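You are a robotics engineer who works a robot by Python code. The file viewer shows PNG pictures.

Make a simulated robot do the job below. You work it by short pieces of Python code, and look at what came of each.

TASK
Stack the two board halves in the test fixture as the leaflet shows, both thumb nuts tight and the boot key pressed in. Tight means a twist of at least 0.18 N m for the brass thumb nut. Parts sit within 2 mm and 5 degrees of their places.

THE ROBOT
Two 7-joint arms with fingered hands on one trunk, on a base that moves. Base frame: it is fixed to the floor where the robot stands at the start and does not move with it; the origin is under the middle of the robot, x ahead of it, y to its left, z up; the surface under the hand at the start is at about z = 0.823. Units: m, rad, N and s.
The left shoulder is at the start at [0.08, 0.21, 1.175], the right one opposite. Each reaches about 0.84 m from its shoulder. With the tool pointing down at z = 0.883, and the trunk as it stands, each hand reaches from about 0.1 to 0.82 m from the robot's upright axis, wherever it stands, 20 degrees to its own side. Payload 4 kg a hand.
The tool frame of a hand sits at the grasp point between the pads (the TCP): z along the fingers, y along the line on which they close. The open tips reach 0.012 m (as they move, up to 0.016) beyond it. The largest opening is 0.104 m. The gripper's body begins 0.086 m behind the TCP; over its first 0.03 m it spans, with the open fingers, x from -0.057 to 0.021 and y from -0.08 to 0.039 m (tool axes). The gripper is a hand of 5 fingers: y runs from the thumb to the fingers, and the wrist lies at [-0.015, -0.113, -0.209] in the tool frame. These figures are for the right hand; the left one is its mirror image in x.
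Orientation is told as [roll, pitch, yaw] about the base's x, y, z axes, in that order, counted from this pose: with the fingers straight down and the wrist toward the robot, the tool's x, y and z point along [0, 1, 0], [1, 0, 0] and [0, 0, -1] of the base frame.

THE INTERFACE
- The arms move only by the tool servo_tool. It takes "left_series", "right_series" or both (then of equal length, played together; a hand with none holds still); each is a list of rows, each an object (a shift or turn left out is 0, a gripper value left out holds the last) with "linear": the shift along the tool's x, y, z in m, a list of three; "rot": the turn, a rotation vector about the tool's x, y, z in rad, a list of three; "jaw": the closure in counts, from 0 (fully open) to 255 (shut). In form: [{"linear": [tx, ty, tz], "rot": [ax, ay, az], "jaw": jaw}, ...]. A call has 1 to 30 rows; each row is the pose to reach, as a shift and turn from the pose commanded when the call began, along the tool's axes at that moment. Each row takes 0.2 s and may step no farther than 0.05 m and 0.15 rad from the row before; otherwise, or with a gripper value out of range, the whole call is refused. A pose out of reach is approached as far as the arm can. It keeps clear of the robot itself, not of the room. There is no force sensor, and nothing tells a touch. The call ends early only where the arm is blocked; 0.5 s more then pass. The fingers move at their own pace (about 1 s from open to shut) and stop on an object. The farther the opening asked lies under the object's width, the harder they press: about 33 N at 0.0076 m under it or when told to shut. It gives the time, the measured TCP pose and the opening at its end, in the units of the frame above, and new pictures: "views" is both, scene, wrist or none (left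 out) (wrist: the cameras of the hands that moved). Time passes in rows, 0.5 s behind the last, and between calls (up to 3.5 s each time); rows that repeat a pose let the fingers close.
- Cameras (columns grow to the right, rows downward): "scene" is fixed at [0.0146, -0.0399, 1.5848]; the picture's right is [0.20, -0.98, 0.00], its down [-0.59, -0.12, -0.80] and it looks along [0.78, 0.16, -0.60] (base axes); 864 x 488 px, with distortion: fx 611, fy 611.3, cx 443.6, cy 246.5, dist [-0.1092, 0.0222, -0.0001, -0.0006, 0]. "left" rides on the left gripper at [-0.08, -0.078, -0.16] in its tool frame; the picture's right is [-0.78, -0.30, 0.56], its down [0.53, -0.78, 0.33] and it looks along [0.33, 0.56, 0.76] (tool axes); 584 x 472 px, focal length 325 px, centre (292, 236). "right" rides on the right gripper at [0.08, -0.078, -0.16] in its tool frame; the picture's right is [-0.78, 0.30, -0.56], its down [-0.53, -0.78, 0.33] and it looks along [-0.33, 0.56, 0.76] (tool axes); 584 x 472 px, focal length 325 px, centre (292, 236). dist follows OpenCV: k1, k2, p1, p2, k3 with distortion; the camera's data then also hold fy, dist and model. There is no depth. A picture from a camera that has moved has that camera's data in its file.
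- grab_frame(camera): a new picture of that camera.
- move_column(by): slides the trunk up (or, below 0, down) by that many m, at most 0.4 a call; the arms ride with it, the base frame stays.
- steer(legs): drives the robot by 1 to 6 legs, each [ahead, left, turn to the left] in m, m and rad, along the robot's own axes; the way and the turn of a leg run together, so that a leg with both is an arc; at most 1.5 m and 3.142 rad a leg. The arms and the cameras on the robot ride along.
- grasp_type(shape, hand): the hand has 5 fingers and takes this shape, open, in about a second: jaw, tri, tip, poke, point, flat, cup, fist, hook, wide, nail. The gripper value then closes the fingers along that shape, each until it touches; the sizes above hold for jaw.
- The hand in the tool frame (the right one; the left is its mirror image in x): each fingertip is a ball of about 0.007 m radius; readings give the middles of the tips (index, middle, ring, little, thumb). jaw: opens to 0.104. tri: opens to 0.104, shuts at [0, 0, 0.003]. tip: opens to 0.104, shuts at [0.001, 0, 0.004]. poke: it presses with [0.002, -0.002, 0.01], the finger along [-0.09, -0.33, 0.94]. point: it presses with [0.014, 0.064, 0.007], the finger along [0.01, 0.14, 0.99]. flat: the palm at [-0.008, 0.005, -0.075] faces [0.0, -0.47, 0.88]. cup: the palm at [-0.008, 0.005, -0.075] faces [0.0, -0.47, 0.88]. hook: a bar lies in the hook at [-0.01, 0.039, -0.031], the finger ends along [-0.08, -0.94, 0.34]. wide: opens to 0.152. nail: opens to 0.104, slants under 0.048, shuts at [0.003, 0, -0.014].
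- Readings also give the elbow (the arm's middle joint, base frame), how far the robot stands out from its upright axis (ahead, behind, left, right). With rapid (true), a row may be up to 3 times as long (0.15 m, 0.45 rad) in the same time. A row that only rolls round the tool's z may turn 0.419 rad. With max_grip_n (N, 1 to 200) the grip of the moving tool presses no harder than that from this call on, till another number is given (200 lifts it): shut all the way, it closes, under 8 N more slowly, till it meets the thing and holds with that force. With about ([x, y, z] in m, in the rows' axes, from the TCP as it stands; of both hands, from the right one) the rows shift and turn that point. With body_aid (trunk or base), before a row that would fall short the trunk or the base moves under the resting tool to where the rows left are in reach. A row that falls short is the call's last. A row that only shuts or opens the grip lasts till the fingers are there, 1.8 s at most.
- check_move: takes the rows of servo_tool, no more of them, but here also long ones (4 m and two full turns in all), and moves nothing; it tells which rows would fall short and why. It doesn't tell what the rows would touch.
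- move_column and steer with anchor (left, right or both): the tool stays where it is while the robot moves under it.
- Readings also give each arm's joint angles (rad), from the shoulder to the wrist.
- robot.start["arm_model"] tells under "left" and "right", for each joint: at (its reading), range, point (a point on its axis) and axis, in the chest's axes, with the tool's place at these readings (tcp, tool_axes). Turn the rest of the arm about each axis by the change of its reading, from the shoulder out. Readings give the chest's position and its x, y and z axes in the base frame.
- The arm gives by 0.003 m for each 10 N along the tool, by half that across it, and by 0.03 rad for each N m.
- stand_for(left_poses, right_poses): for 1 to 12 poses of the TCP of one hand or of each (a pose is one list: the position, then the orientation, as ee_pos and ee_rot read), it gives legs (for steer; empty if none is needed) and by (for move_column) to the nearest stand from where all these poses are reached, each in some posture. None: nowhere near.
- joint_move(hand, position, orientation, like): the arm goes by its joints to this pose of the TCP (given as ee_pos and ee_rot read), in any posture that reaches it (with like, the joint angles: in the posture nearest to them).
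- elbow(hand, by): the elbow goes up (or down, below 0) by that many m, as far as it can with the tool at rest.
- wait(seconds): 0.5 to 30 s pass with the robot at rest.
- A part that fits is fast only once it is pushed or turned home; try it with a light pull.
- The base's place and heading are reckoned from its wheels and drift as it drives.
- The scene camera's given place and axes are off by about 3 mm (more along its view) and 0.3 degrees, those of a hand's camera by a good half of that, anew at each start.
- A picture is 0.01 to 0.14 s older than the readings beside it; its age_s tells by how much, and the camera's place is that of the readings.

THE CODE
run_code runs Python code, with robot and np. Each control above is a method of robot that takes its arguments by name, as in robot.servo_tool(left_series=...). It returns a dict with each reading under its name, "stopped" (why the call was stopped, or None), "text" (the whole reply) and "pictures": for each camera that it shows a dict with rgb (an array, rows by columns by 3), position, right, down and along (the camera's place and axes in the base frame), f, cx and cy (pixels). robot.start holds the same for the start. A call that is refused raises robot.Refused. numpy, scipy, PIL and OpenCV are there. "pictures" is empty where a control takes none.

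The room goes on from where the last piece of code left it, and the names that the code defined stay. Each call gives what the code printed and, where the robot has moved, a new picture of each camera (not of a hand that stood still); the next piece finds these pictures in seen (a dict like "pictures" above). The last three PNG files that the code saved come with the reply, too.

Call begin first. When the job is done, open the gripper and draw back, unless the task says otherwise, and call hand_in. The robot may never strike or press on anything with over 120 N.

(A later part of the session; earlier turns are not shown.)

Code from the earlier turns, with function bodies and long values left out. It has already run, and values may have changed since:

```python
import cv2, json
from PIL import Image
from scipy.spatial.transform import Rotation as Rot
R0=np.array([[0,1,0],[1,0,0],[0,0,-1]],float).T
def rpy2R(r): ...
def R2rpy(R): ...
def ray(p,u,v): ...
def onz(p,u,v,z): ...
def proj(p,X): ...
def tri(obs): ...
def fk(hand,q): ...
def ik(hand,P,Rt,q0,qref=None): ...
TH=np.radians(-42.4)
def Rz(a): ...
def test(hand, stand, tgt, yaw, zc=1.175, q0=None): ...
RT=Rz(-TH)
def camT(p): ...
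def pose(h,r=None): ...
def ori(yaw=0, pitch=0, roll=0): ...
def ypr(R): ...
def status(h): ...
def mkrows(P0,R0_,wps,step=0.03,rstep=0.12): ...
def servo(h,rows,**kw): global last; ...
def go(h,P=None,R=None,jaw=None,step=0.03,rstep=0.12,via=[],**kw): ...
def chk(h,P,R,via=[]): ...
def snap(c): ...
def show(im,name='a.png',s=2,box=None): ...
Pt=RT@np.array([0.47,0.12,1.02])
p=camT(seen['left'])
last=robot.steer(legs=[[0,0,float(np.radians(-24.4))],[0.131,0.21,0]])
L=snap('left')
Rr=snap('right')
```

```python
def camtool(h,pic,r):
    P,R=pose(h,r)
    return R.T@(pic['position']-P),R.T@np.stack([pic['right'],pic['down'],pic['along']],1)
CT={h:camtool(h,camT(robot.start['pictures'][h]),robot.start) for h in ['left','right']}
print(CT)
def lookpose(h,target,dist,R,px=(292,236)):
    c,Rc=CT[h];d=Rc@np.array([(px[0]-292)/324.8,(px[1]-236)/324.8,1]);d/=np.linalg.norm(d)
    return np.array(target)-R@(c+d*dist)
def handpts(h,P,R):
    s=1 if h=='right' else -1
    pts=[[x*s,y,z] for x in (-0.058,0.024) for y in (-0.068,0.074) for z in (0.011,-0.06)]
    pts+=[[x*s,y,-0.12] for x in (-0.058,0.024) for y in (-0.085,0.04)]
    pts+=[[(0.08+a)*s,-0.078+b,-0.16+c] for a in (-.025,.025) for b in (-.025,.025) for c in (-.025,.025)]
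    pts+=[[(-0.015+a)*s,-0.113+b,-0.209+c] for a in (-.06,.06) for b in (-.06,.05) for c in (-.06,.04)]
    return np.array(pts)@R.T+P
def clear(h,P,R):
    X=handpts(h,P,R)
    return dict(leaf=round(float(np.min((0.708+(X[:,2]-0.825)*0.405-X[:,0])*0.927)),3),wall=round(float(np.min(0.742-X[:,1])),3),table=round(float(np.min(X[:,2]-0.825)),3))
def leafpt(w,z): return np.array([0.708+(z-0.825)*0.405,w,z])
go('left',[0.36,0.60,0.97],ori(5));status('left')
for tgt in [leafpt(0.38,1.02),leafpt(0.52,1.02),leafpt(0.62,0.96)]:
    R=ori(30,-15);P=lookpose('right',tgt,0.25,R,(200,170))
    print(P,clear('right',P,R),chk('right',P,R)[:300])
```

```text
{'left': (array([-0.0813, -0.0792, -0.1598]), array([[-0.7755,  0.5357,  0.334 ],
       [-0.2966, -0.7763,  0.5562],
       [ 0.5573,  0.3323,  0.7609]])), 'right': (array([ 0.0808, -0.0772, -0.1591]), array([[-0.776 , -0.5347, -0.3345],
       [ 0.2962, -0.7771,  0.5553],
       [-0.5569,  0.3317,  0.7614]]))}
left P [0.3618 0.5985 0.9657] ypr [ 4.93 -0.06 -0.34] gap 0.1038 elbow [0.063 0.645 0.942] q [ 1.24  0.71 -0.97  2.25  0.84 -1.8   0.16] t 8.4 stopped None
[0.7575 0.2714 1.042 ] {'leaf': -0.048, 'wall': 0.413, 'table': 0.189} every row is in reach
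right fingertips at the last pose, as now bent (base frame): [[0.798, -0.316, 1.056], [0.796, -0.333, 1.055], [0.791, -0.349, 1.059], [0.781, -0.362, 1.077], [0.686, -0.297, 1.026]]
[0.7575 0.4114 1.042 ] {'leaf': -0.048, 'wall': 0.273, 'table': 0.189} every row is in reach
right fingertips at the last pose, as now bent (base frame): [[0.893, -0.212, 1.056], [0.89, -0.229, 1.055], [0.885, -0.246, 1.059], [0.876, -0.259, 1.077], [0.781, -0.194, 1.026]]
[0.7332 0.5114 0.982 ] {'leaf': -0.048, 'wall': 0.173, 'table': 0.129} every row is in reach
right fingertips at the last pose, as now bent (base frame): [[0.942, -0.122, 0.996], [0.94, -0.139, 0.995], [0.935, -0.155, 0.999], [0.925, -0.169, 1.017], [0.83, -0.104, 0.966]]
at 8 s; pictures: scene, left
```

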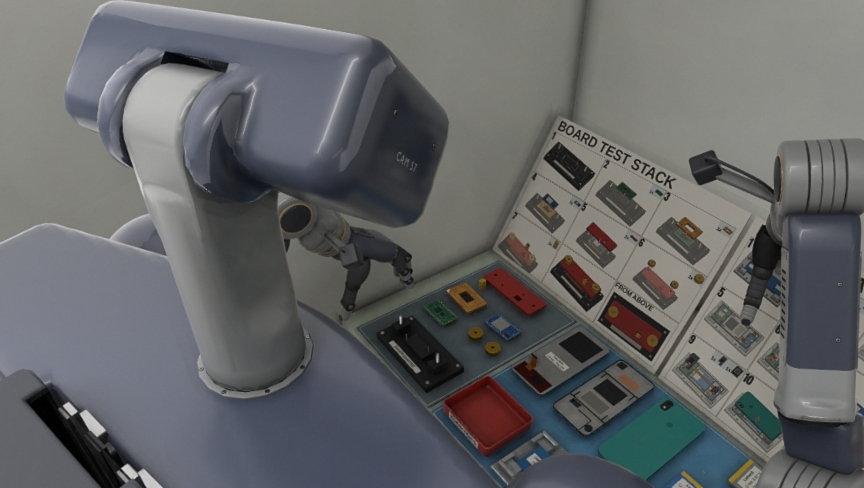

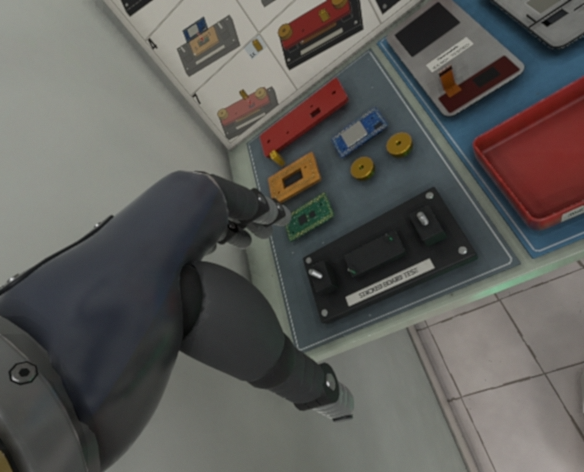

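```python
last=robot.elbow(hand='left',by=-0.06);status('left')
def campose(h,P,R):
    c,Rc=CT[h];A=R@Rc
    return dict(position=P+R@c,right=A[:,0],down=A[:,1],along=A[:,2],f=324.8,cx=292,cy=236)
def ikT(h,P,R,q0=None):
    c=RT@np.array(last['chest position']);A=RT@np.array(last['chest axes']).T
    q,e=ik(h,A.T@(P-c),A.T@R,np.array(last[h+'_joint angles']) if q0 is None else q0)
    return q,e,fk(h,q)[2]@A.T+c
tgt=leafpt(0.45,1.02);res=[]
for yaw in range(0,100,15):
  for pitch in range(-45,16,15):
    for roll in (-30,-15,0,15,30):
      for px in [(120,120),(200,90),(120,236),(290,80)]:
        R=ori(yaw,pitch,roll)
        for d in np.arange(0.15,0.4,0.01):
            P=lookpose('right',tgt,d,R,px);c=clear('right',P,R)
            if min(c.values())>0.025: break
        cp=campose('right',P,R);a=proj(cp,[tgt,tgt+[0,0.01,0],tgt+[0.00375,0,0.00927]])
        sv=np.linalg.svd(a[1:]-a[0])[1]
        res.append((round(sv[1],1),round(sv[0],1),yaw,pitch,roll,px,round(d,2),P))
res.sort(key=lambda x:-x[0])
for r in res[:25]:
    q,e,pts=ikT('right',r[-1],ori(*r[2:5]));print(r,round(e,3),np.round(q,1))
```

```text
left P [0.362  0.5997 0.9656] ypr [ 4.93  0.   -0.23] gap 0.1038 elbow [0.115 0.589 0.905] q [ 0.88  0.51 -0.54  2.25  0.63 -1.99 -0.06] t 9.7 stopped None
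(np.float64(17.8), np.float64(21.9), 0, -45, -30, (120, 120), np.float64(0.21), array([0.7075, 0.3425, 1.0394])) 0.0 [-0.   1.2 -1.3  1.1 -0.4 -1.8  1.2]
(np.float64(17.4), np.float64(21.1), 0, -30, -30, (120, 120), np.float64(0.22), array([0.7063, 0.3445, 1.0634])) 0.0 [-0.1  1.3 -1.2  1.1 -0.1 -1.9  1. ]
(np.float64(16.2), np.float64(20.4), 0, -45, -15, (120, 120), np.float64(0.23), array([0.7092, 0.3278, 1.0217])) 0.0 [ 0.2  1.1 -1.3  1.4 -0.4 -1.7  1.2]
(np.float64(16.1), np.float64(18.3), 0, -45, -30, (120, 236), np.float64(0.22), array([0.7246, 0.3903, 1.0819])) 0.0 [-0.2  1.4 -1.3  0.9 -0.3 -1.8  1.1]
(np.float64(16.1), np.float64(20.3), 15, -45, -30, (120, 120), np.float64(0.23), array([0.7183, 0.3244, 1.0427])) 0.0 [ 0.2  1.1 -1.4  1.4 -0.4 -1.6  1.1]
(np.float64(16.0), np.float64(19.5), 0, -30, -15, (120, 120), np.float64(0.24), array([0.7032, 0.3276, 1.046 ])) 0.0 [ 0.1  1.2 -1.1  1.4 -0.1 -1.7  1. ]
(np.float64(16.0), np.float64(18.2), 0, -15, -30, (200, 90), np.float64(0.23), array([0.6874, 0.3566, 1.0459])) 0.0 [-0.1  1.4 -1.1  1.   0.  -1.9  0.8]
(np.float64(16.0), np.float64(17.2), 0, 0, -15, (290, 80), np.float64(0.23), array([0.672 , 0.3779, 1.0045])) 0.0 [-0.1  1.3 -0.9  1.   0.2 -1.8  0.9]
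(np.float64(16.0), np.float64(19.4), 15, -30, -30, (120, 120), np.float64(0.24), array([0.7181, 0.3264, 1.0715])) 0.0 [ 0.2  1.3 -1.2  1.4 -0.1 -1.7  0.8]
(np.float64(15.9), np.float64(16.8), 0, 0, -30, (290, 80), np.float64(0.23), array([0.672 , 0.3763, 1.0237])) 0.0 [-0.2  1.4 -1.   0.7  0.2 -1.9  0.7]
(np.float64(15.9), np.float64(17.6), 0, 15, -15, (290, 80), np.float64(0.22), array([0.6787, 0.3758, 1.0277])) 0.0 [-0.2  1.5 -0.8  0.6  0.4 -1.8  0.7]
(np.float64(15.9), np.float64(17.6), 0, 15, 0, (290, 80), np.float64(0.22), array([0.6739, 0.3837, 1.0099])) 0.0 [-0.1  1.4 -0.7  0.9  0.5 -1.8  0.8]
(np.float64(15.9), np.float64(17.9), 15, -45, -30, (120, 236), np.float64(0.23), array([0.733 , 0.378 , 1.0854])) 0.0 [ 0.   1.3 -1.3  1.2 -0.3 -1.6  1. ]
(np.float64(15.8), np.float64(18.2), 0, -45, -15, (120, 236), np.float64(0.23), array([0.7287, 0.3714, 1.0729])) 0.0 [ 0.   1.2 -1.2  1.2 -0.3 -1.6  1.2]
(np.float64(15.8), np.float64(17.6), 0, 15, -30, (290, 80), np.float64(0.22), array([0.6838, 0.373 , 1.0469])) 0.001 [-0.4  1.6 -0.9  0.2  0.3 -1.8  0.5]
(np.float64(15.6), np.float64(18.2), 0, -30, -30, (200, 90), np.float64(0.23), array([0.6841, 0.3566, 1.0192])) 0.0 [-0.1  1.3 -1.2  1.1 -0.2 -1.9  1. ]
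(np.float64(15.4), np.float64(17.7), 0, -15, -15, (200, 90), np.float64(0.24), array([0.6853, 0.3473, 1.0256])) 0.0 [ 0.   1.2 -1.   1.3  0.1 -1.8  0.9]
(np.float64(15.3), np.float64(16.7), 0, 0, 0, (290, 80), np.float64(0.24), array([0.6637, 0.385 , 0.9919])) 0.0 [ 0.   1.2 -0.8  1.2  0.3 -1.7  1. ]
(np.float64(15.3), np.float64(17.3), 15, -45, -15, (120, 236), np.float64(0.24), array([0.7419, 0.3583, 1.0769])) 0.0 [ 0.2  1.1 -1.1  1.5 -0.3 -1.3  1. ]
(np.float64(15.3), np.float64(17.2), 30, -45, -30, (120, 236), np.float64(0.24), array([0.7441, 0.3658, 1.0888])) 0.0 [ 0.2  1.1 -1.2  1.5 -0.3 -1.3  0.9]
(np.float64(15.2), np.float64(19.6), 0, -15, -30, (120, 120), np.float64(0.24), array([0.7052, 0.3485, 1.0953])) 0.0 [-0.1  1.5 -1.1  0.9  0.1 -1.9  0.8]
(np.float64(15.1), np.float64(17.8), 0, -30, -15, (200, 90), np.float64(0.24), array([0.6873, 0.3473, 0.9991])) 0.0 [ 0.1  1.1 -1.2  1.4 -0.2 -1.7  1.1]
(np.float64(15.0), np.float64(16.9), 0, 15, 15, (290, 80), np.float64(0.23), array([0.6631, 0.3953, 1.002 ])) 0.0 [ 0.   1.2 -0.6  1.1  0.5 -1.7  1. ]
(np.float64(14.8), np.float64(17.4), 0, -30, 0, (120, 120), np.float64(0.26), array([0.7024, 0.3106, 1.0247])) 0.0 [ 0.3  1.  -1.   1.6 -0.2 -1.5  1. ]
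(np.float64(14.8), np.float64(18.7), 0, -15, -15, (120, 120), np.float64(0.25), array([0.7051, 0.3275, 1.0733])) 0.0 [ 0.1  1.3 -0.9  1.2  0.1 -1.8  0.8]
at 10 s; pictures: scene
```

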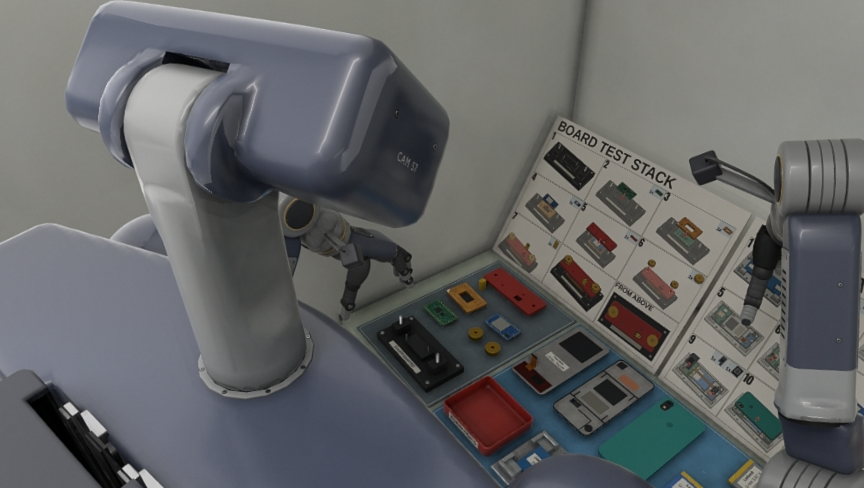

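```python
def warp(p,O,ex,ey,W,H,res):
    gx,gy=np.meshgrid(np.arange(W)*res,np.arange(H)*res)
    X=np.array(O)+gx.reshape(-1,1)*np.array(ex)+gy.reshape(-1,1)*np.array(ey)
    uv=proj(p,X).astype(np.float32).reshape(H,W,2)
    return cv2.remap(p['rgb'],uv[...,0],uv[...,1],cv2.INTER_CUBIC)
def avg(c,n=4):
    ps=[snap(c) for i in range(n)];p=dict(ps[-1]);p['rgb']=np.clip(np.mean([q['rgb'].astype(float) for q in ps],0)+.5,0,255).astype(np.uint8);return p
def bright(im,g=1.5): return np.clip(im.astype(float)*g,0,255).astype(np.uint8)
R=ori(5,-35,-20);P=np.array([0.695,0.33,1.04]);print(clear('right',P,R))
go('right',P,R,via=[([0.65,0.25,1.09],ori(10,-20,-10))]);status('right')
p=avg('right');LF=[p]
show(bright(warp(p,leafpt(0.62,1.11),[0,-1,0],[-0.375,0,-0.927],1400,1000,0.00022)),'a.png',1)
```

```text
{'leaf': 0.039, 'wall': 0.261, 'table': 0.161}
right P [0.6939 0.3295 1.0385] ypr [  4.93 -35.24 -20.23] gap 0.1037 elbow [0.466 0.085 1.044] q [ 0.14  1.14 -1.2   1.47 -0.25 -1.74  1.02] t 11.9 stopped None
at 12 s; pictures: scene, right, a.png
```

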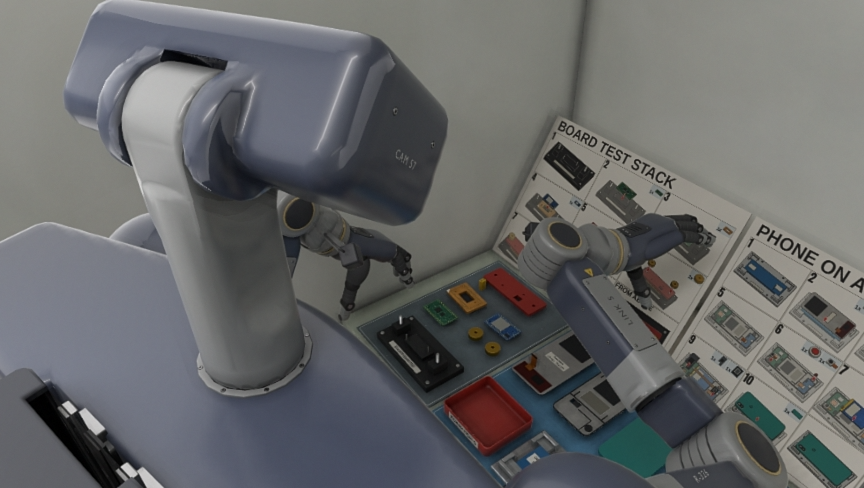

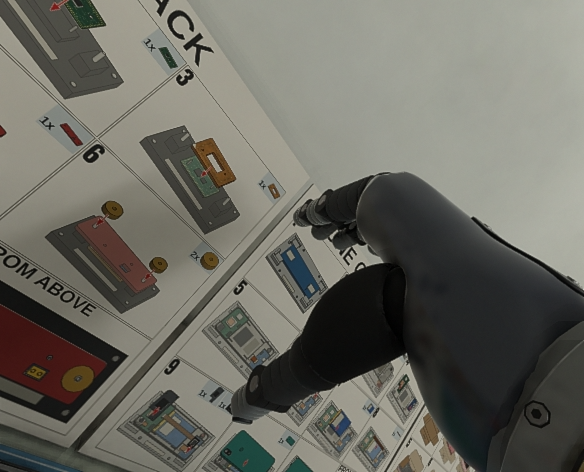

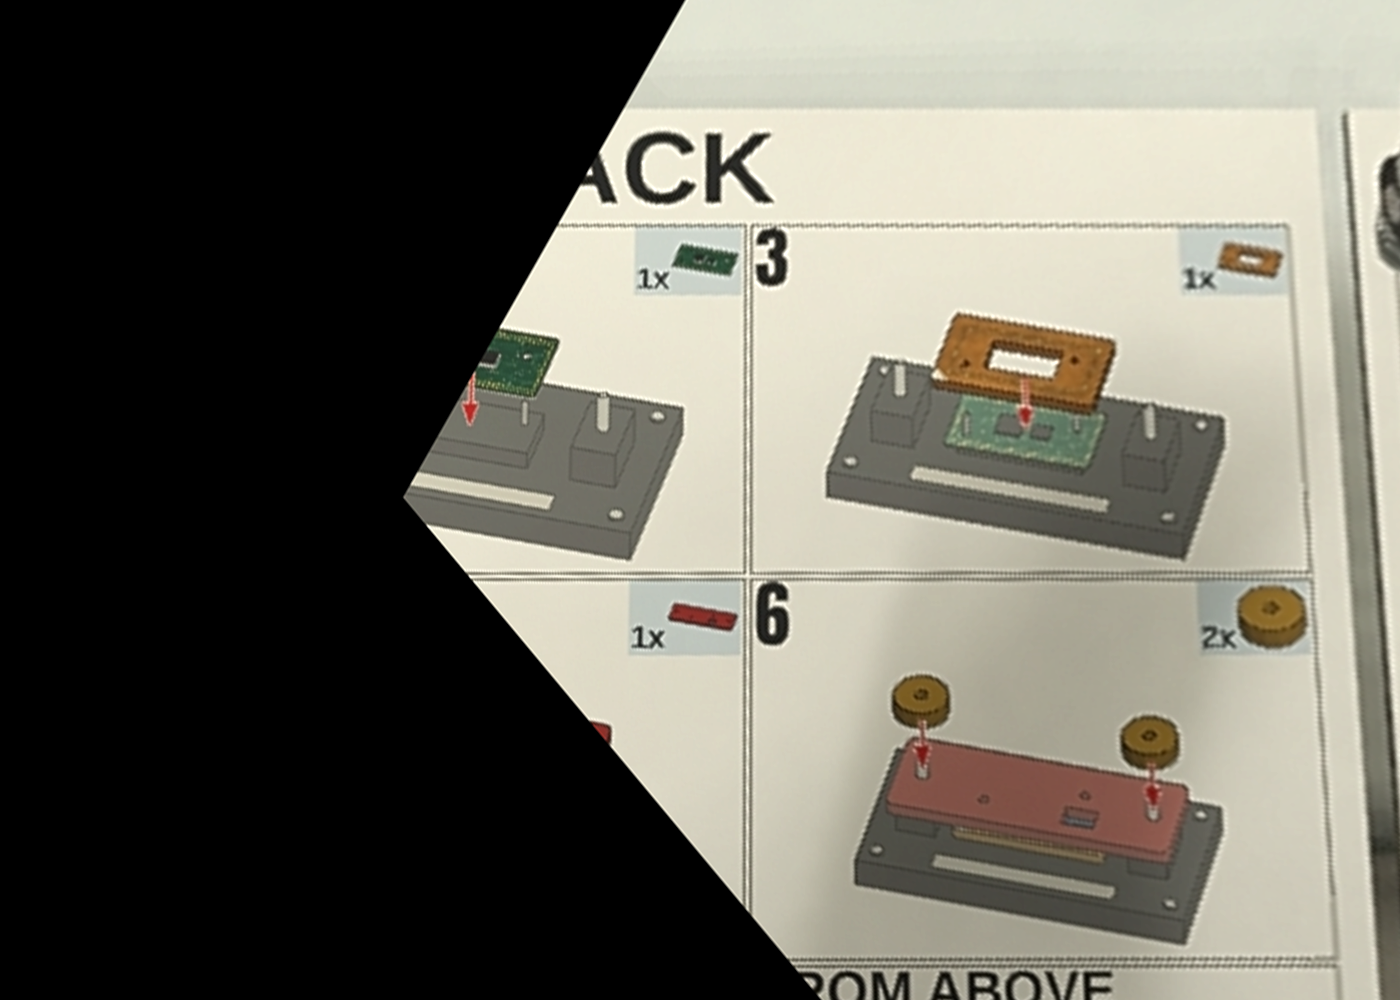

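```python
P=np.array([0.685,0.46,1.02]);R=ori(15,-35,-15);print(clear('right',P,R),chk('right',P,R)[:100])
q,e,pts=ikT('right',P,R);print(pts[3],pts[5]);print(fk('left',last['left_joint angles'])[2][5])
go('right',P,R);status('right')
p=avg('right');LF.append(p)
show(bright(warp(p,leafpt(0.73,1.09),[0,-1,0],[-0.375,0,-0.927],1400,1250,0.00022)),'a.png',1)
```

```text
{'leaf': 0.046, 'wall': 0.172, 'table': 0.142} every row is in reach
right fingertips at the last pose, as now bent (base frame): [[0.863, -0.14, 1
[0.4565 0.1512 1.0555] [0.4708 0.4437 1.1236]
[0.2814 0.2962 0.0014]
right P [0.6841 0.46   1.023 ] ypr [ 15.13 -34.78 -14.73] gap 0.1037 elbow [0.459 0.15  1.054] q [-0.1   1.18 -1.16  1.22 -0.2  -1.5   1.1 ] t 14.2 stopped None
at 14 s; pictures: scene, right, a.png
```

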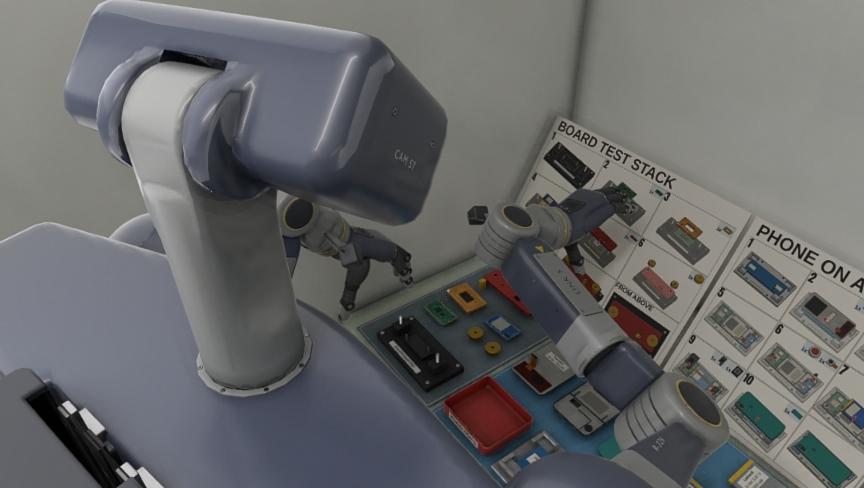

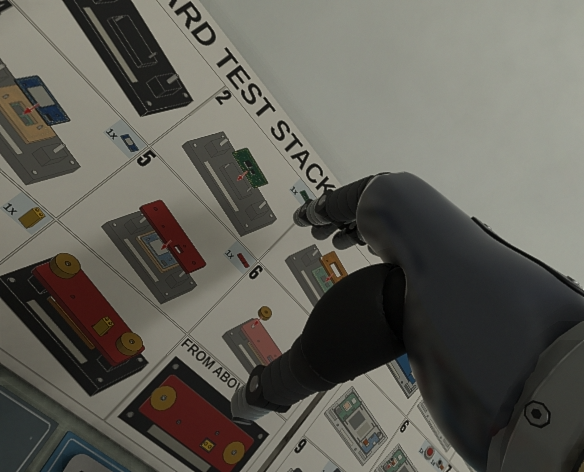

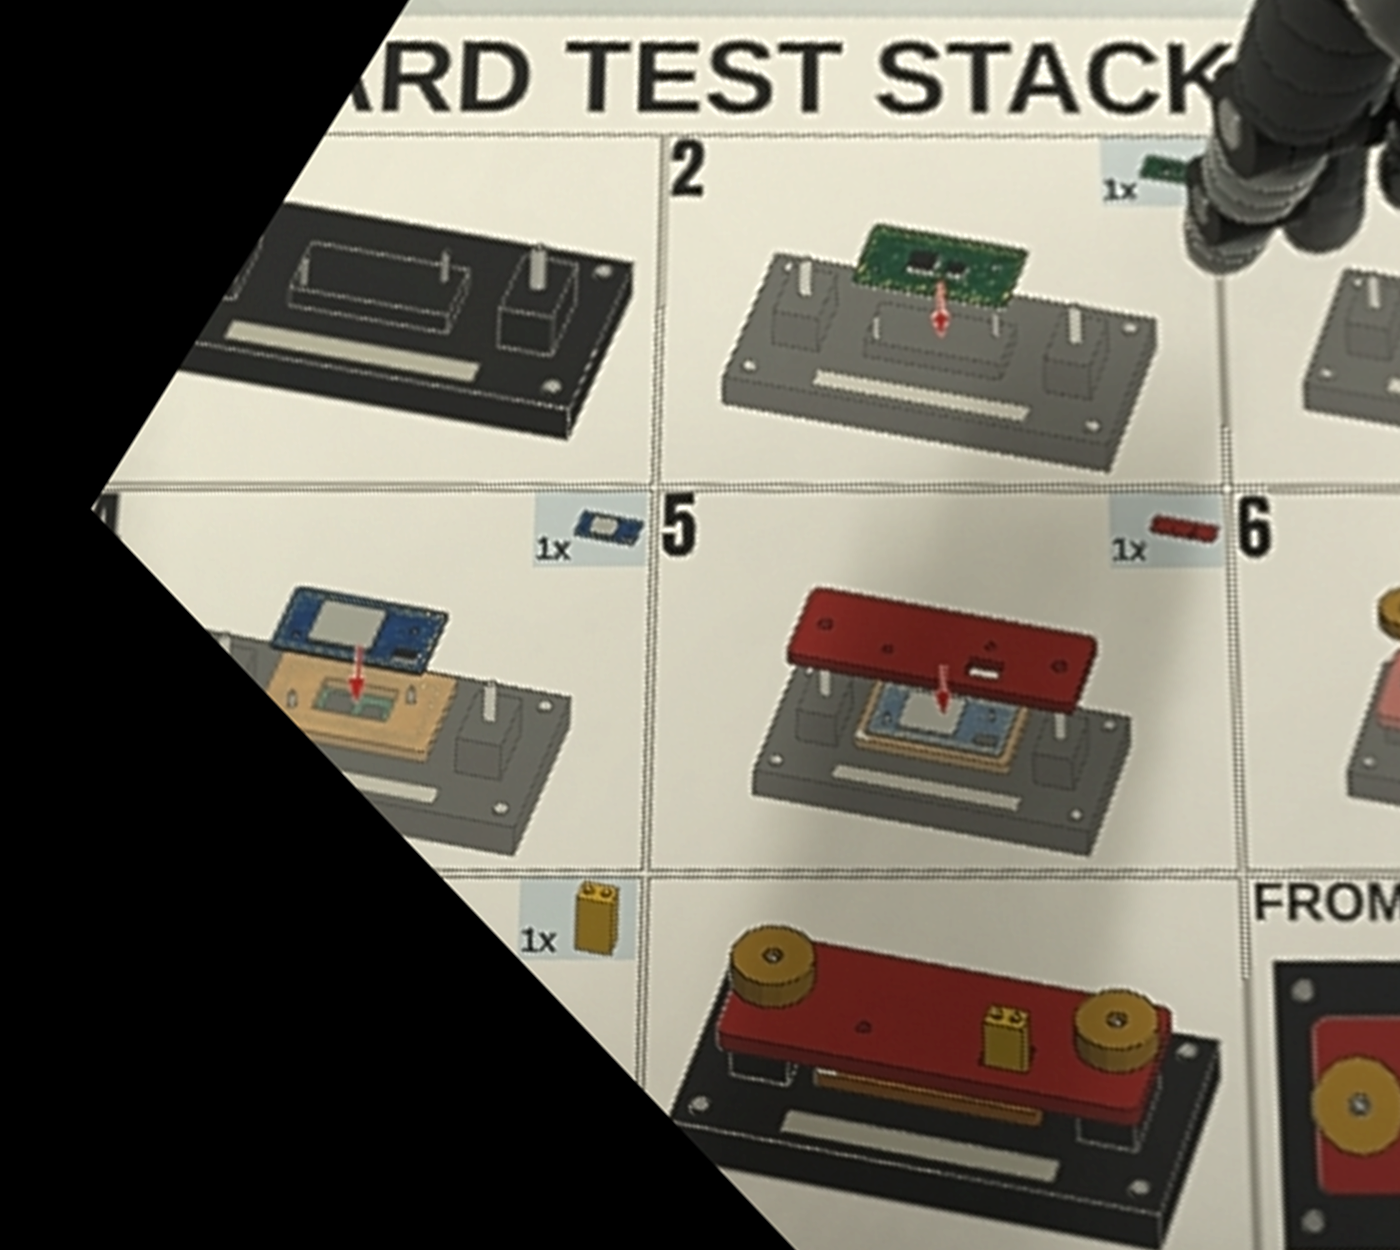

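```python
P=np.array([0.635,0.52,0.95]);R=ori(30,-10,0);print(clear('right',P,R),chk('right',P,R)[:100])
q,e,pts=ikT('right',P,R);print(pts[3],pts[5])
go('right',P,R);status('right')
p=avg('right');LF.append(p)
show(bright(warp(p,leafpt(0.73,0.99),[0,-1,0],[-0.375,0,-0.927],1400,820,0.00022)),'a.png',1)
show(bright(p['rgb']),'b.png',2.5)
```

```text
{'leaf': 0.028, 'wall': 0.164, 'table': 0.102} every row is in reach
right fingertips at the last pose, as now bent (base frame): [[0.878, -0.051, 
[0.4477 0.1558 1.0408] [0.5142 0.433  1.1363]
right P [0.6362 0.5212 0.9516] ypr [ 29.68 -10.14   0.11] gap 0.1037 elbow [0.448 0.153 1.043] q [-0.12  1.15 -0.96  1.11  0.33 -1.25  0.78] t 16.0 stopped None
at 16 s; pictures: scene, right, a.png, b.png
```

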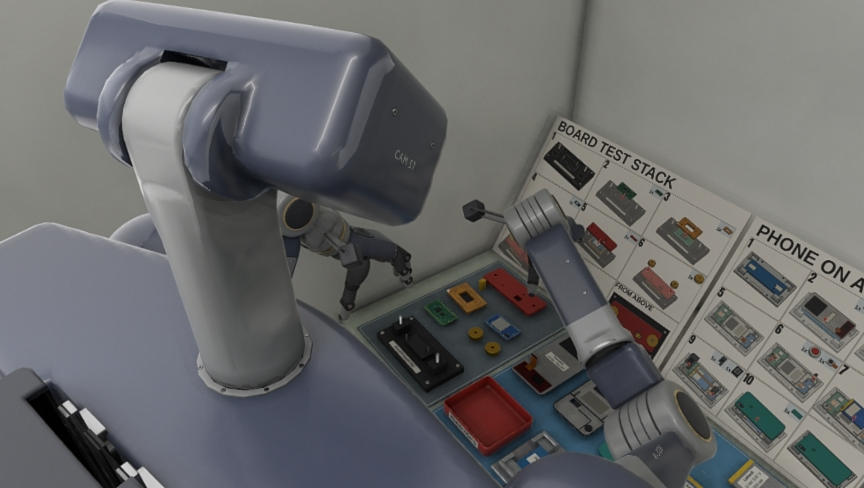

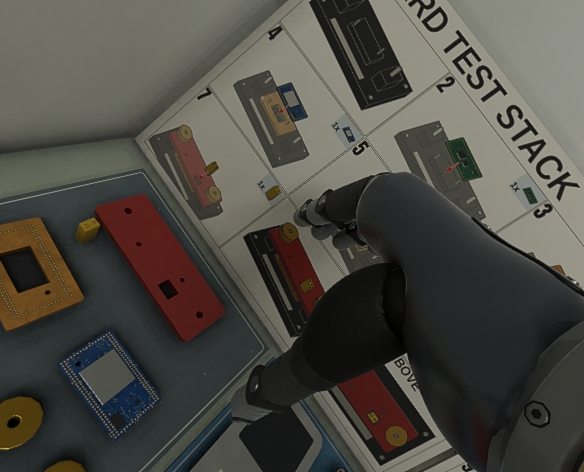

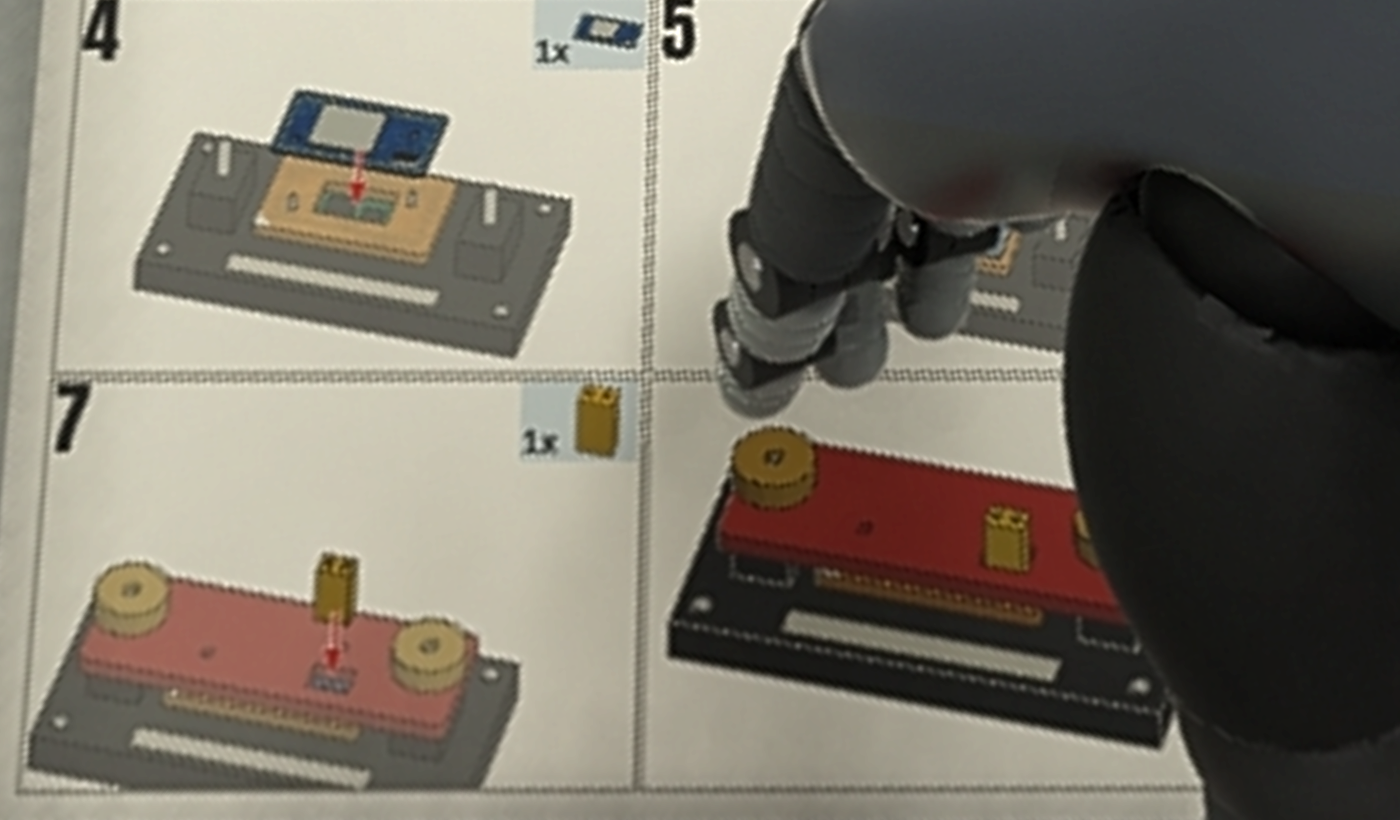

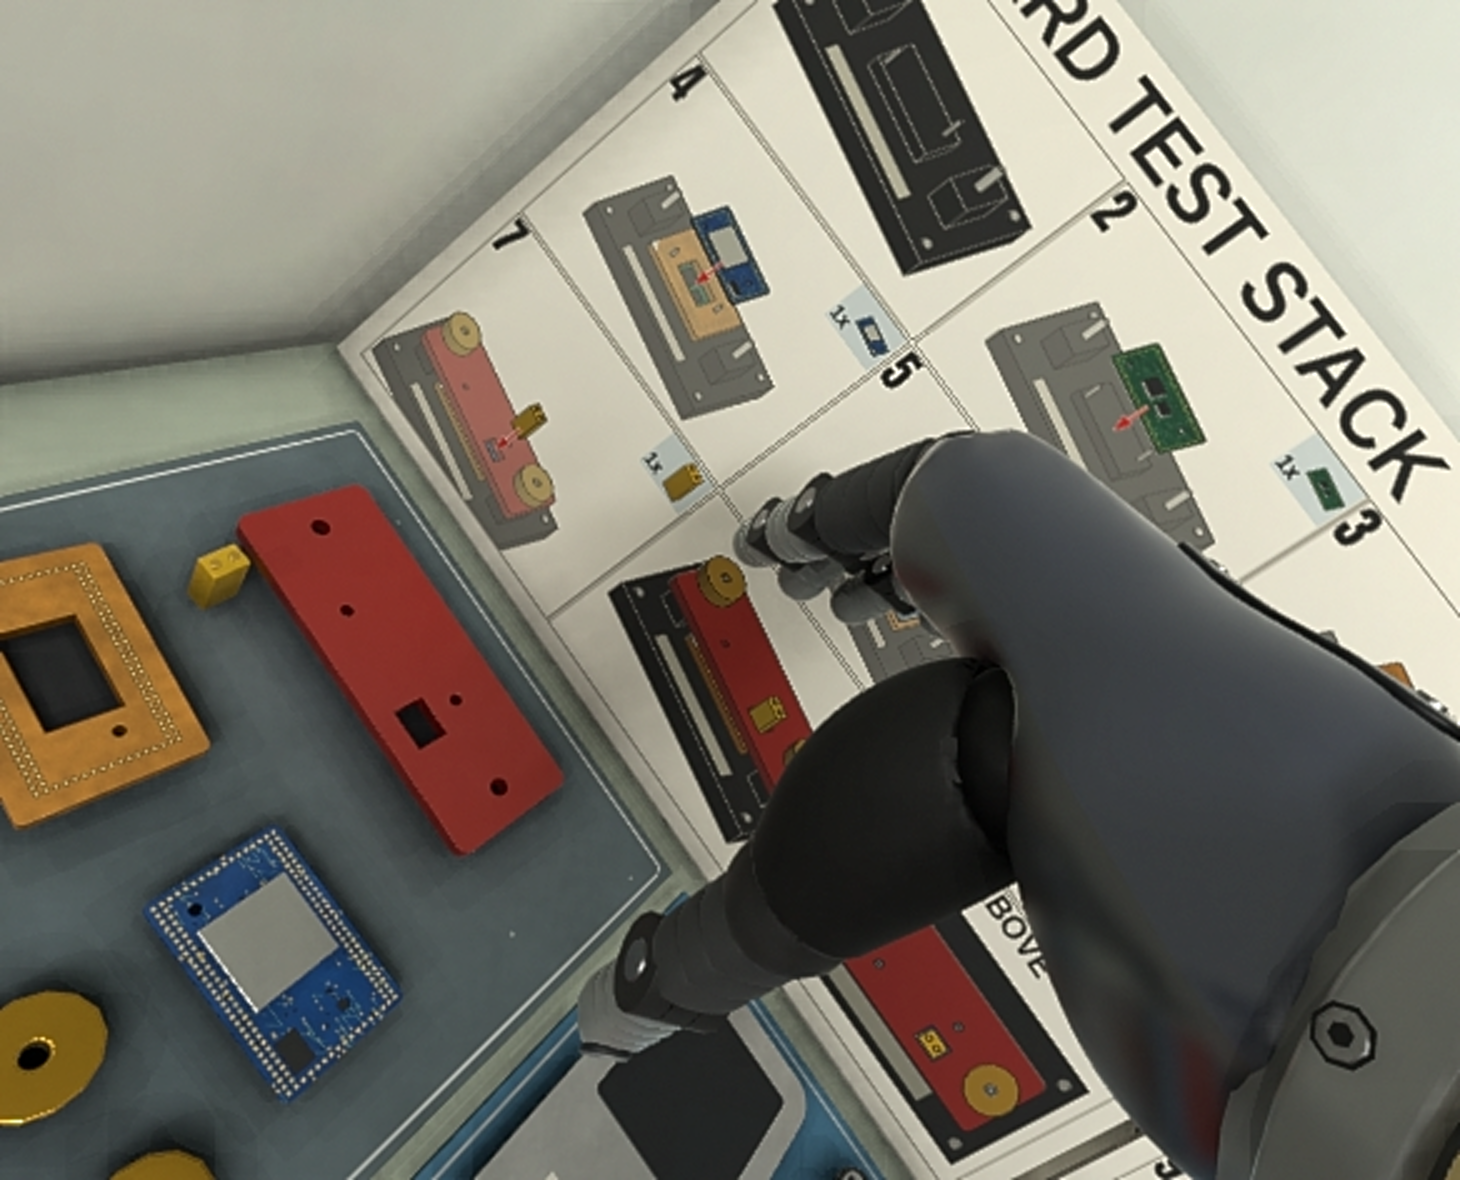

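```python
D=[]
def rec(h,n=3):
    p=avg(h,n);p['hand']=h;p['P'],p['R']=pose(h);D.append(p);return p
p=rec('right')
def tile(ims,name,s=1.25,nc=2):
    ims=[cv2.resize(i['rgb'] if isinstance(i,dict) else i,None,fx=s,fy=s,interpolation=cv2.INTER_CUBIC) for i in ims]
    H=max(i.shape[0] for i in ims);W=max(i.shape[1] for i in ims);nr=(len(ims)+nc-1)//nc
    o=np.zeros((nr*H,nc*W,3),np.uint8)
    for k,i in enumerate(ims): o[(k//nc)*H:(k//nc)*H+i.shape[0],(k%nc)*W:(k%nc)*W+i.shape[1]]=i
    Image.fromarray(o).save(name)
for P,R in [([0.60,0.51,0.885],ori(35)),([0.54,0.52,0.885],ori(45)),([0.55,0.51,0.885],ori(90)),([0.50,0.50,0.90],ori(80))]:
    q,e,pts=ikT('right',np.array(P),R);print(clear('right',P,R),round(e,3),pts[3],pts[5])
    go('right',P,R);status('right');rec('right')
tile([bright(d['rgb'],1.3) for d in D[1:]],'a.png')
```

```text
{'leaf': 0.031, 'wall': 0.17, 'table': 0.049} 0.0 [0.4373 0.1515 1.0219] [0.5156 0.4326 1.0942]
right P [0.6024 0.5119 0.8847] ypr [35.3   0.17 -0.06] gap 0.1037 elbow [0.438 0.151 1.026] q [-0.12  1.08 -0.98  1.07  0.45 -1.25  0.67] t 17.0 stopped None
{'leaf': 0.088, 'wall': 0.153, 'table': 0.049} 0.0 [0.4319 0.1434 1.0089] [0.4704 0.4291 1.0942]
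right P [0.5385 0.5214 0.8833] ypr [44.81  0.11 -0.4 ] gap 0.1037 elbow [0.433 0.141 1.009] q [-0.11  1.02 -1.03  1.25  0.48 -1.29  0.63] t 18.0 stopped None
{'leaf': 0.111, 'wall': 0.158, 'table': 0.049} 0.0 [0.4372 0.1363 1.0146] [0.5649 0.3965 1.0942]
right P [0.5483 0.507  0.8865] ypr [89.78 -0.23  0.  ] gap 0.1037 elbow [0.446 0.122 1.022] q [-0.    1.08 -0.98  1.06  1.13 -1.19 -0.47] t 19.9 stopped None
{'leaf': 0.152, 'wall': 0.165, 'table': 0.064} 0.0 [0.4404 0.1093 1.004 ] [0.4951 0.3856 1.1092]
right P [0.5006 0.4991 0.8991] ypr [80.33 -0.11  0.17] gap 0.1037 elbow [0.442 0.103 1.005] q [ 0.04  1.01 -1.03  1.35  0.92 -1.23 -0.08] t 20.7 stopped None
at 21 s; pictures: scene, right, a.png
```

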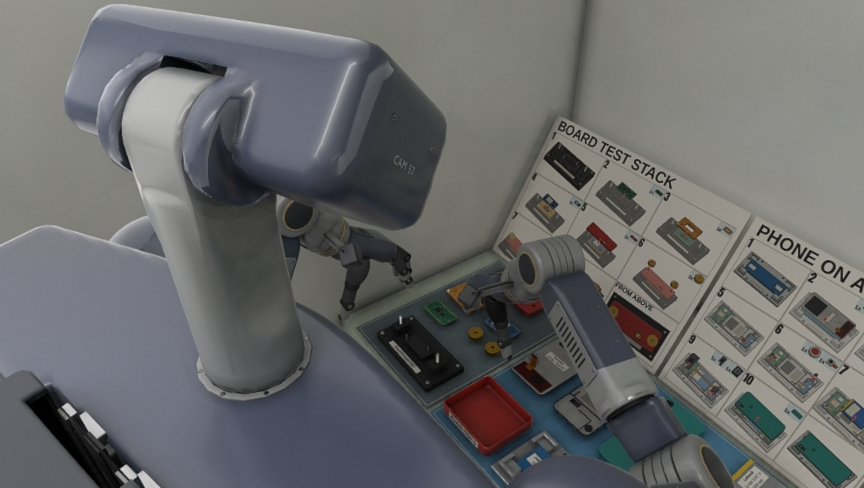

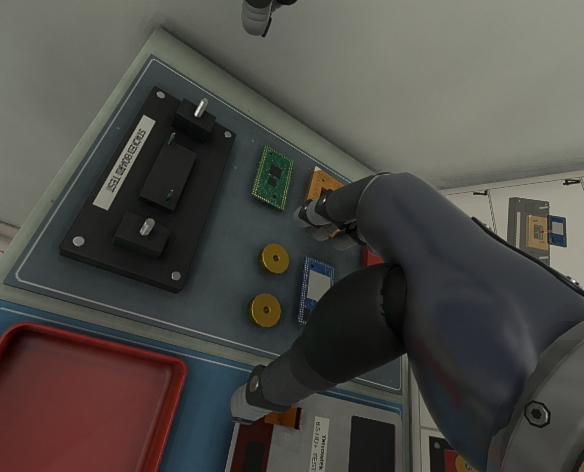

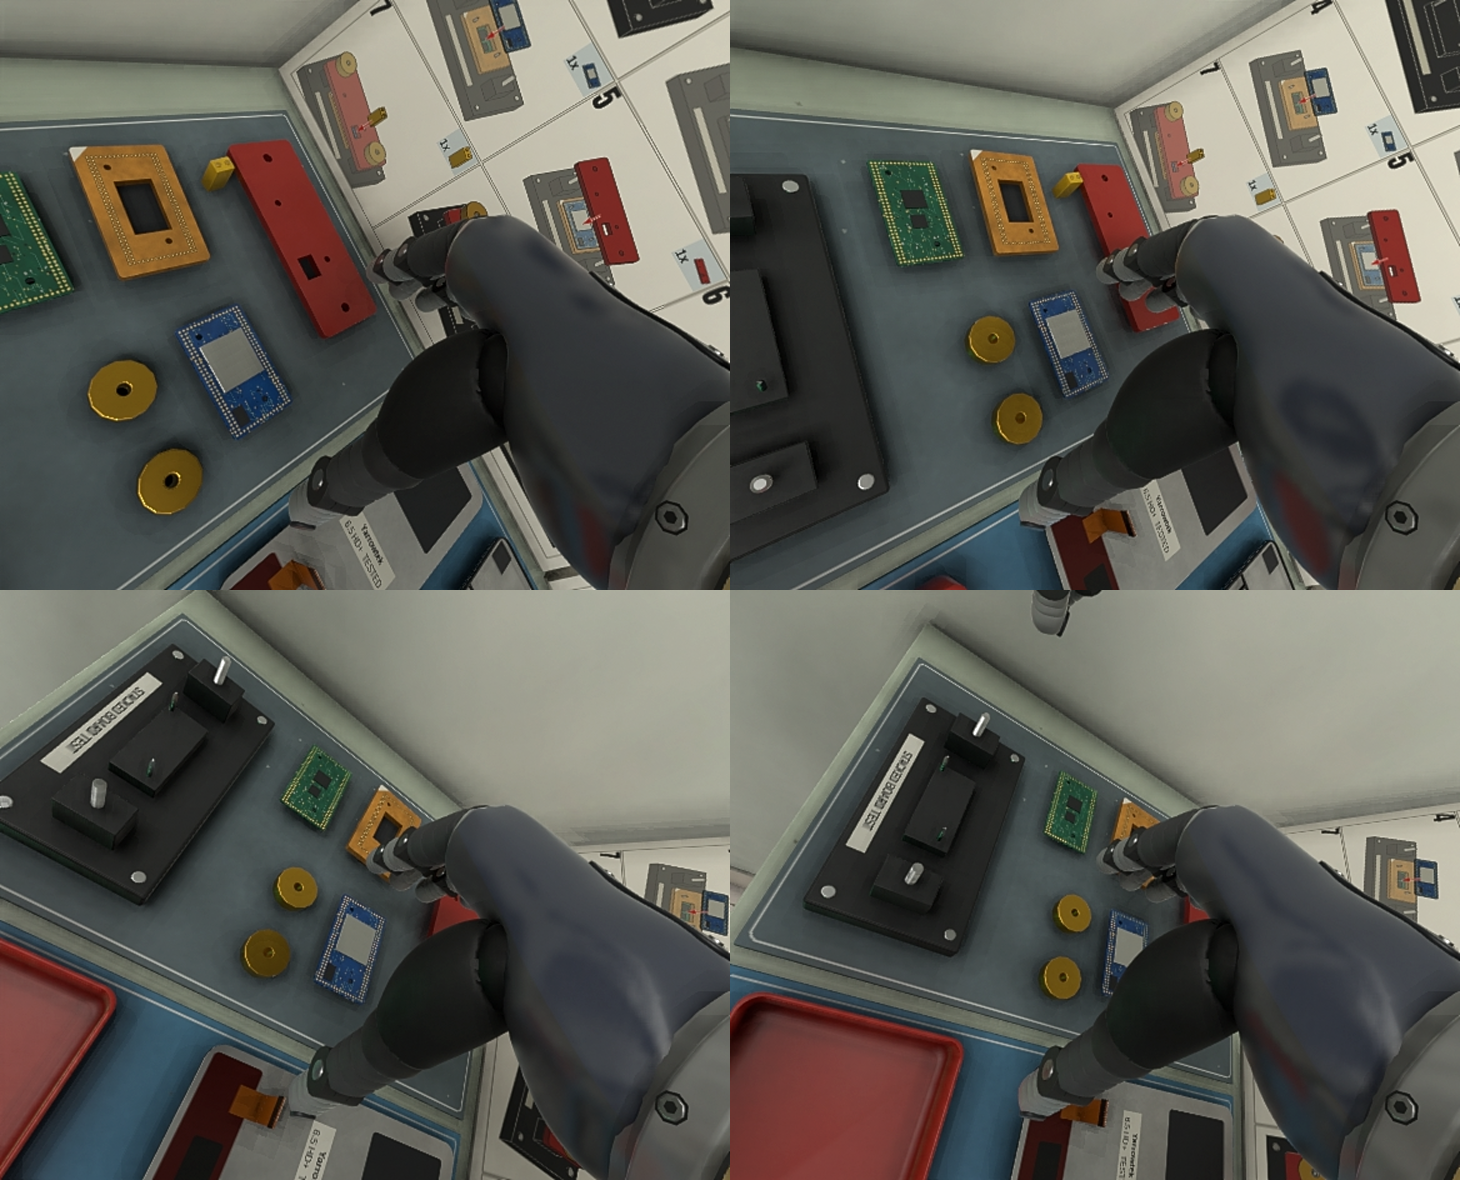

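```python
for P,R in [([0.48,0.51,0.895],ori(55)),([0.46,0.50,0.885],ori(100,-25,0)),([0.52,0.53,0.885],ori(90,-30,10))]:
    q,e,pts=ikT('right',np.array(P),R);print(clear('right',P,R),round(e,3),pts[3],pts[5])
    go('right',P,R);status('right');rec('right')
go('right',[0.52,0.33,0.95],ori(80,-10));status('right');rec('right')
tile([bright(d['rgb'],1.3) for d in D[5:]],'a.png')
```

```text
{'leaf': 0.15, 'wall': 0.158, 'table': 0.059} 0.0 [0.4248 0.1301 0.9905] [0.4272 0.4084 1.1042]
right P [0.4802 0.5101 0.8958] ypr [54.89  0.11 -0.  ] gap 0.1037 elbow [0.431 0.13  0.998] q [-0.05  0.96 -1.08  1.46  0.53 -1.35  0.55] t 21.8 stopped None
{'leaf': 0.176, 'wall': 0.161, 'table': 0.021} 0.0 [0.3665 0.0684 0.9269] [0.5079 0.3142 1.0266]
right P [0.4605 0.4992 0.8858] ypr [ 99.81 -25.1   -0.11] gap 0.1037 elbow [0.395 0.04  0.949] q [ 0.3   0.76 -1.12  1.44  1.37 -0.9  -0.78] t 23.7 stopped None
{'leaf': 0.119, 'wall': 0.137, 'table': 0.008} 0.0 [0.4105 0.0789 0.9644] [0.571  0.33   1.0044]
right P [0.5193 0.5331 0.8852] ypr [ 90.36 -29.74   9.97] gap 0.1037 elbow [0.414 0.077 0.965] q [ 0.15  0.84 -0.97  1.11  1.63 -0.87 -0.93] t 24.6 stopped None
right P [0.5218 0.329  0.9479] ypr [ 80.04 -10.37   0.34] gap 0.1037 elbow [ 0.395 -0.055  0.983] q [ 0.75  0.9  -1.15  1.82  1.2  -1.27 -0.31] t 27.4 stopped None
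at 27 s; pictures: scene, right, a.png
```

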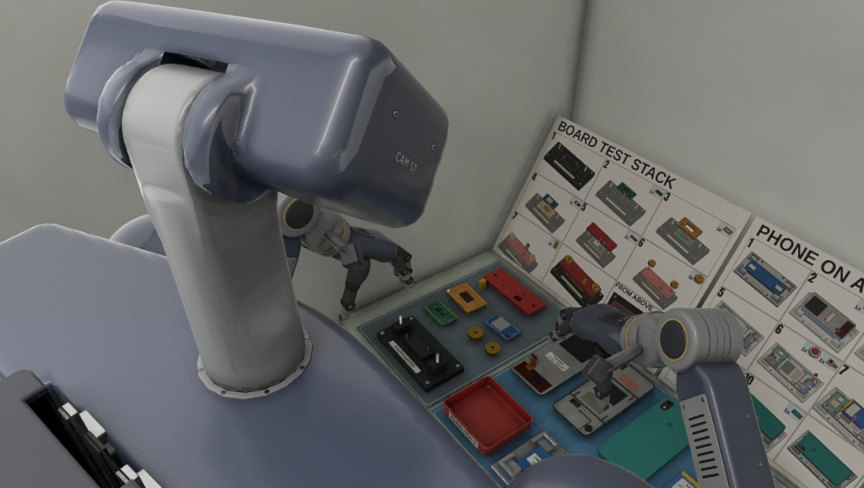

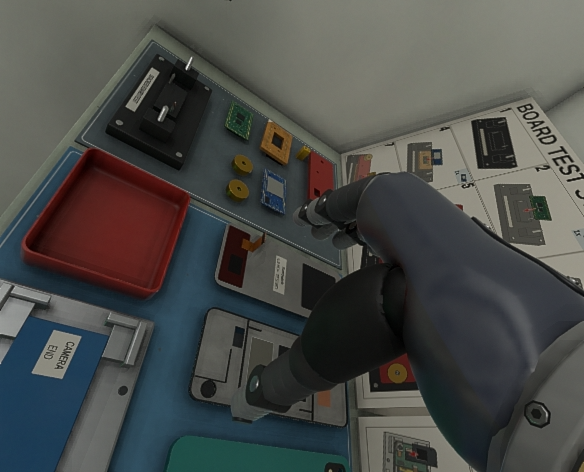

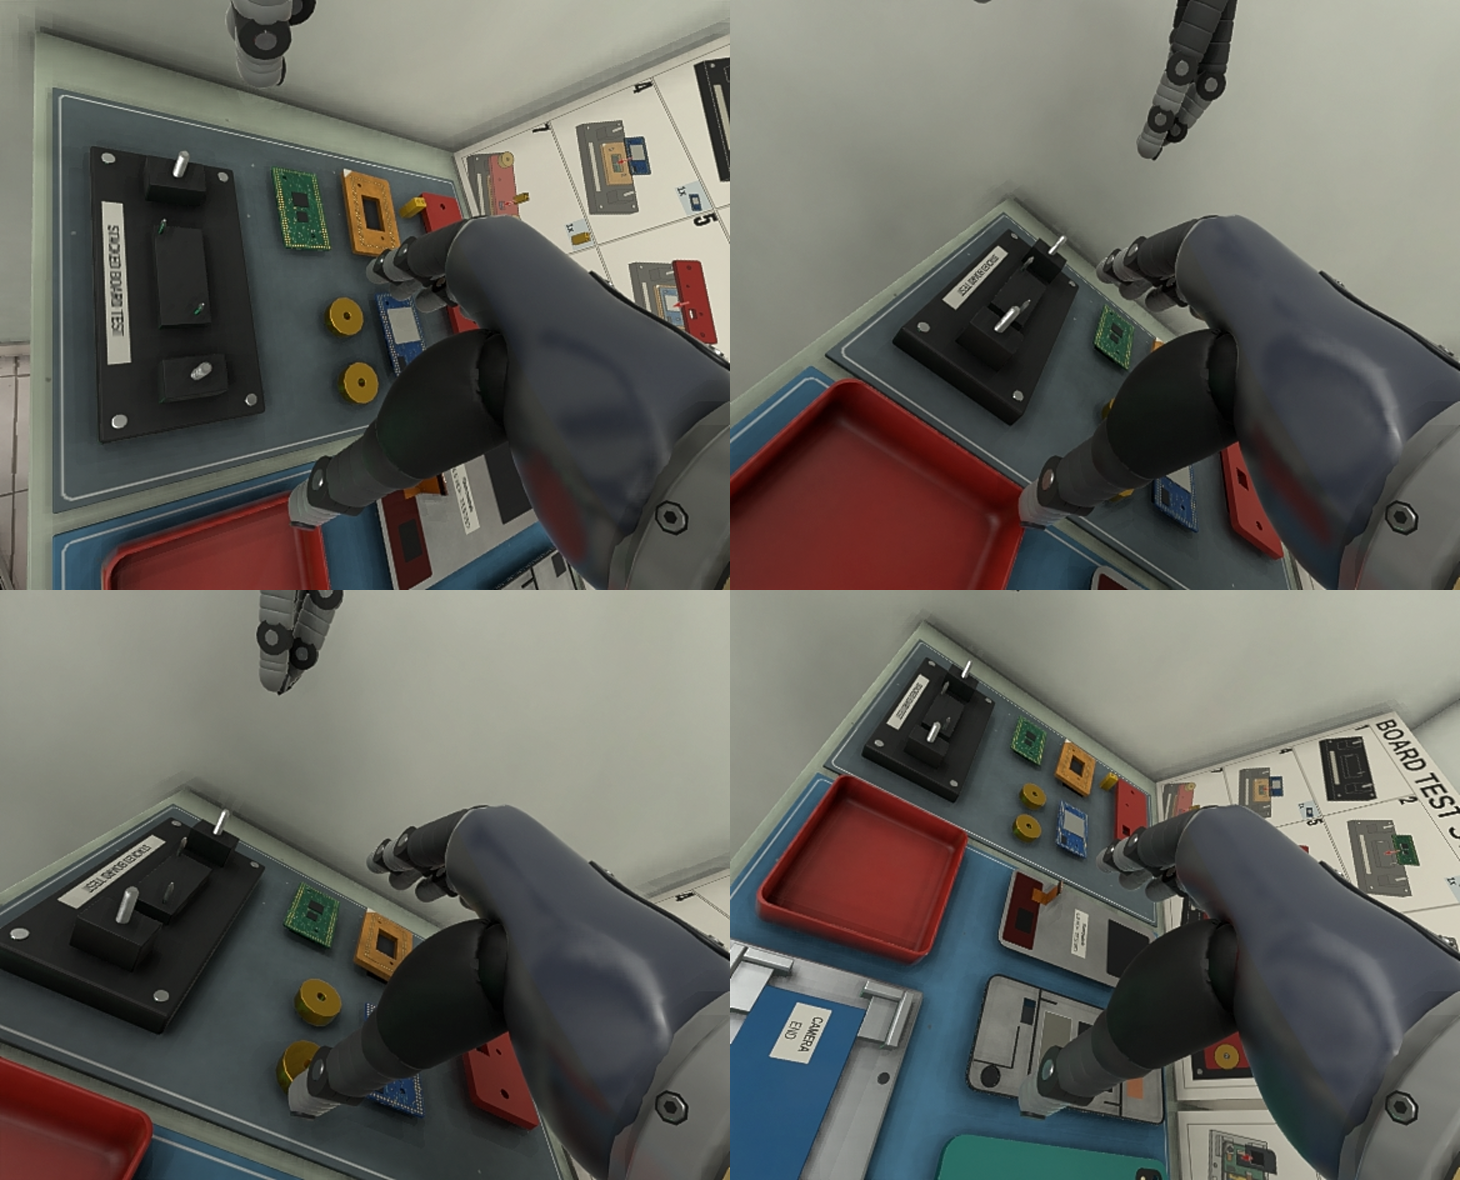

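```python
def safe(h,P,R,tab=0.04,**kw):
    c=clear(h,P,R);assert c['leaf']>0.01 and c['wall']>0.012 and c['table']>tab,c
    r=go(h,P,R,**kw);status(h)
    if h=='left' and (RT@np.array(last['left_elbow']))[1]>0.635: print('ELBOW near wall')
    return r
n0=len(D)
for P,R in [([0.42,0.63,0.905],ori(5)),([0.47,0.64,0.90],ori(20)),([0.55,0.65,0.89],ori(10)),([0.61,0.65,0.89],ori(20)),([0.52,0.63,0.895],ori(55)),([0.46,0.62,0.90],ori(60))]:
    safe('left',P,R);rec('left')
tile([bright(d['rgb'],1.2) for d in D[n0:]],'a.png',1.0,3)
```

```text
left P [0.4203 0.6337 0.9078] ypr [ 4.87 -0.11  0.11] gap 0.1038 elbow [0.111 0.571 0.899] q [ 0.85  0.45 -0.59  1.98  0.51 -1.7  -0.2 ] t 29.2 stopped None
left P [0.4702 0.639  0.9004] ypr [20.11  0.34 -0.06] gap 0.1038 elbow [0.141 0.584 0.908] q [ 0.68  0.52 -0.61  1.86  0.28 -1.62  0.13] t 30.3 stopped None
left P [0.5495 0.6488 0.8878] ypr [10.14 -0.29 -0.11] gap 0.1038 elbow [0.181 0.606 0.936] q [ 0.57  0.7  -0.59  1.51  0.42 -1.43 -0.  ] t 31.4 stopped None
Traceback (most recent call last):
  File "code15", line 9, in <module>
    safe('left',P,R);rec('left')
    ~~~~^^^^^^^^^^^^
  File "code15", line 3, in safe
    c=clear(h,P,R);assert c['leaf']>0.01 and c['wall']>0.012 and c['table']>tab,c
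                          ^^^^^^^^^^^^^^^^^^^^^^^^^^^^^^^^^^^^^^^^^^^^^^^^^^^^^
AssertionError: {'leaf': 0.039, 'wall': 0.012, 'table': 0.054}
at 31 s; pictures: scene, left
```

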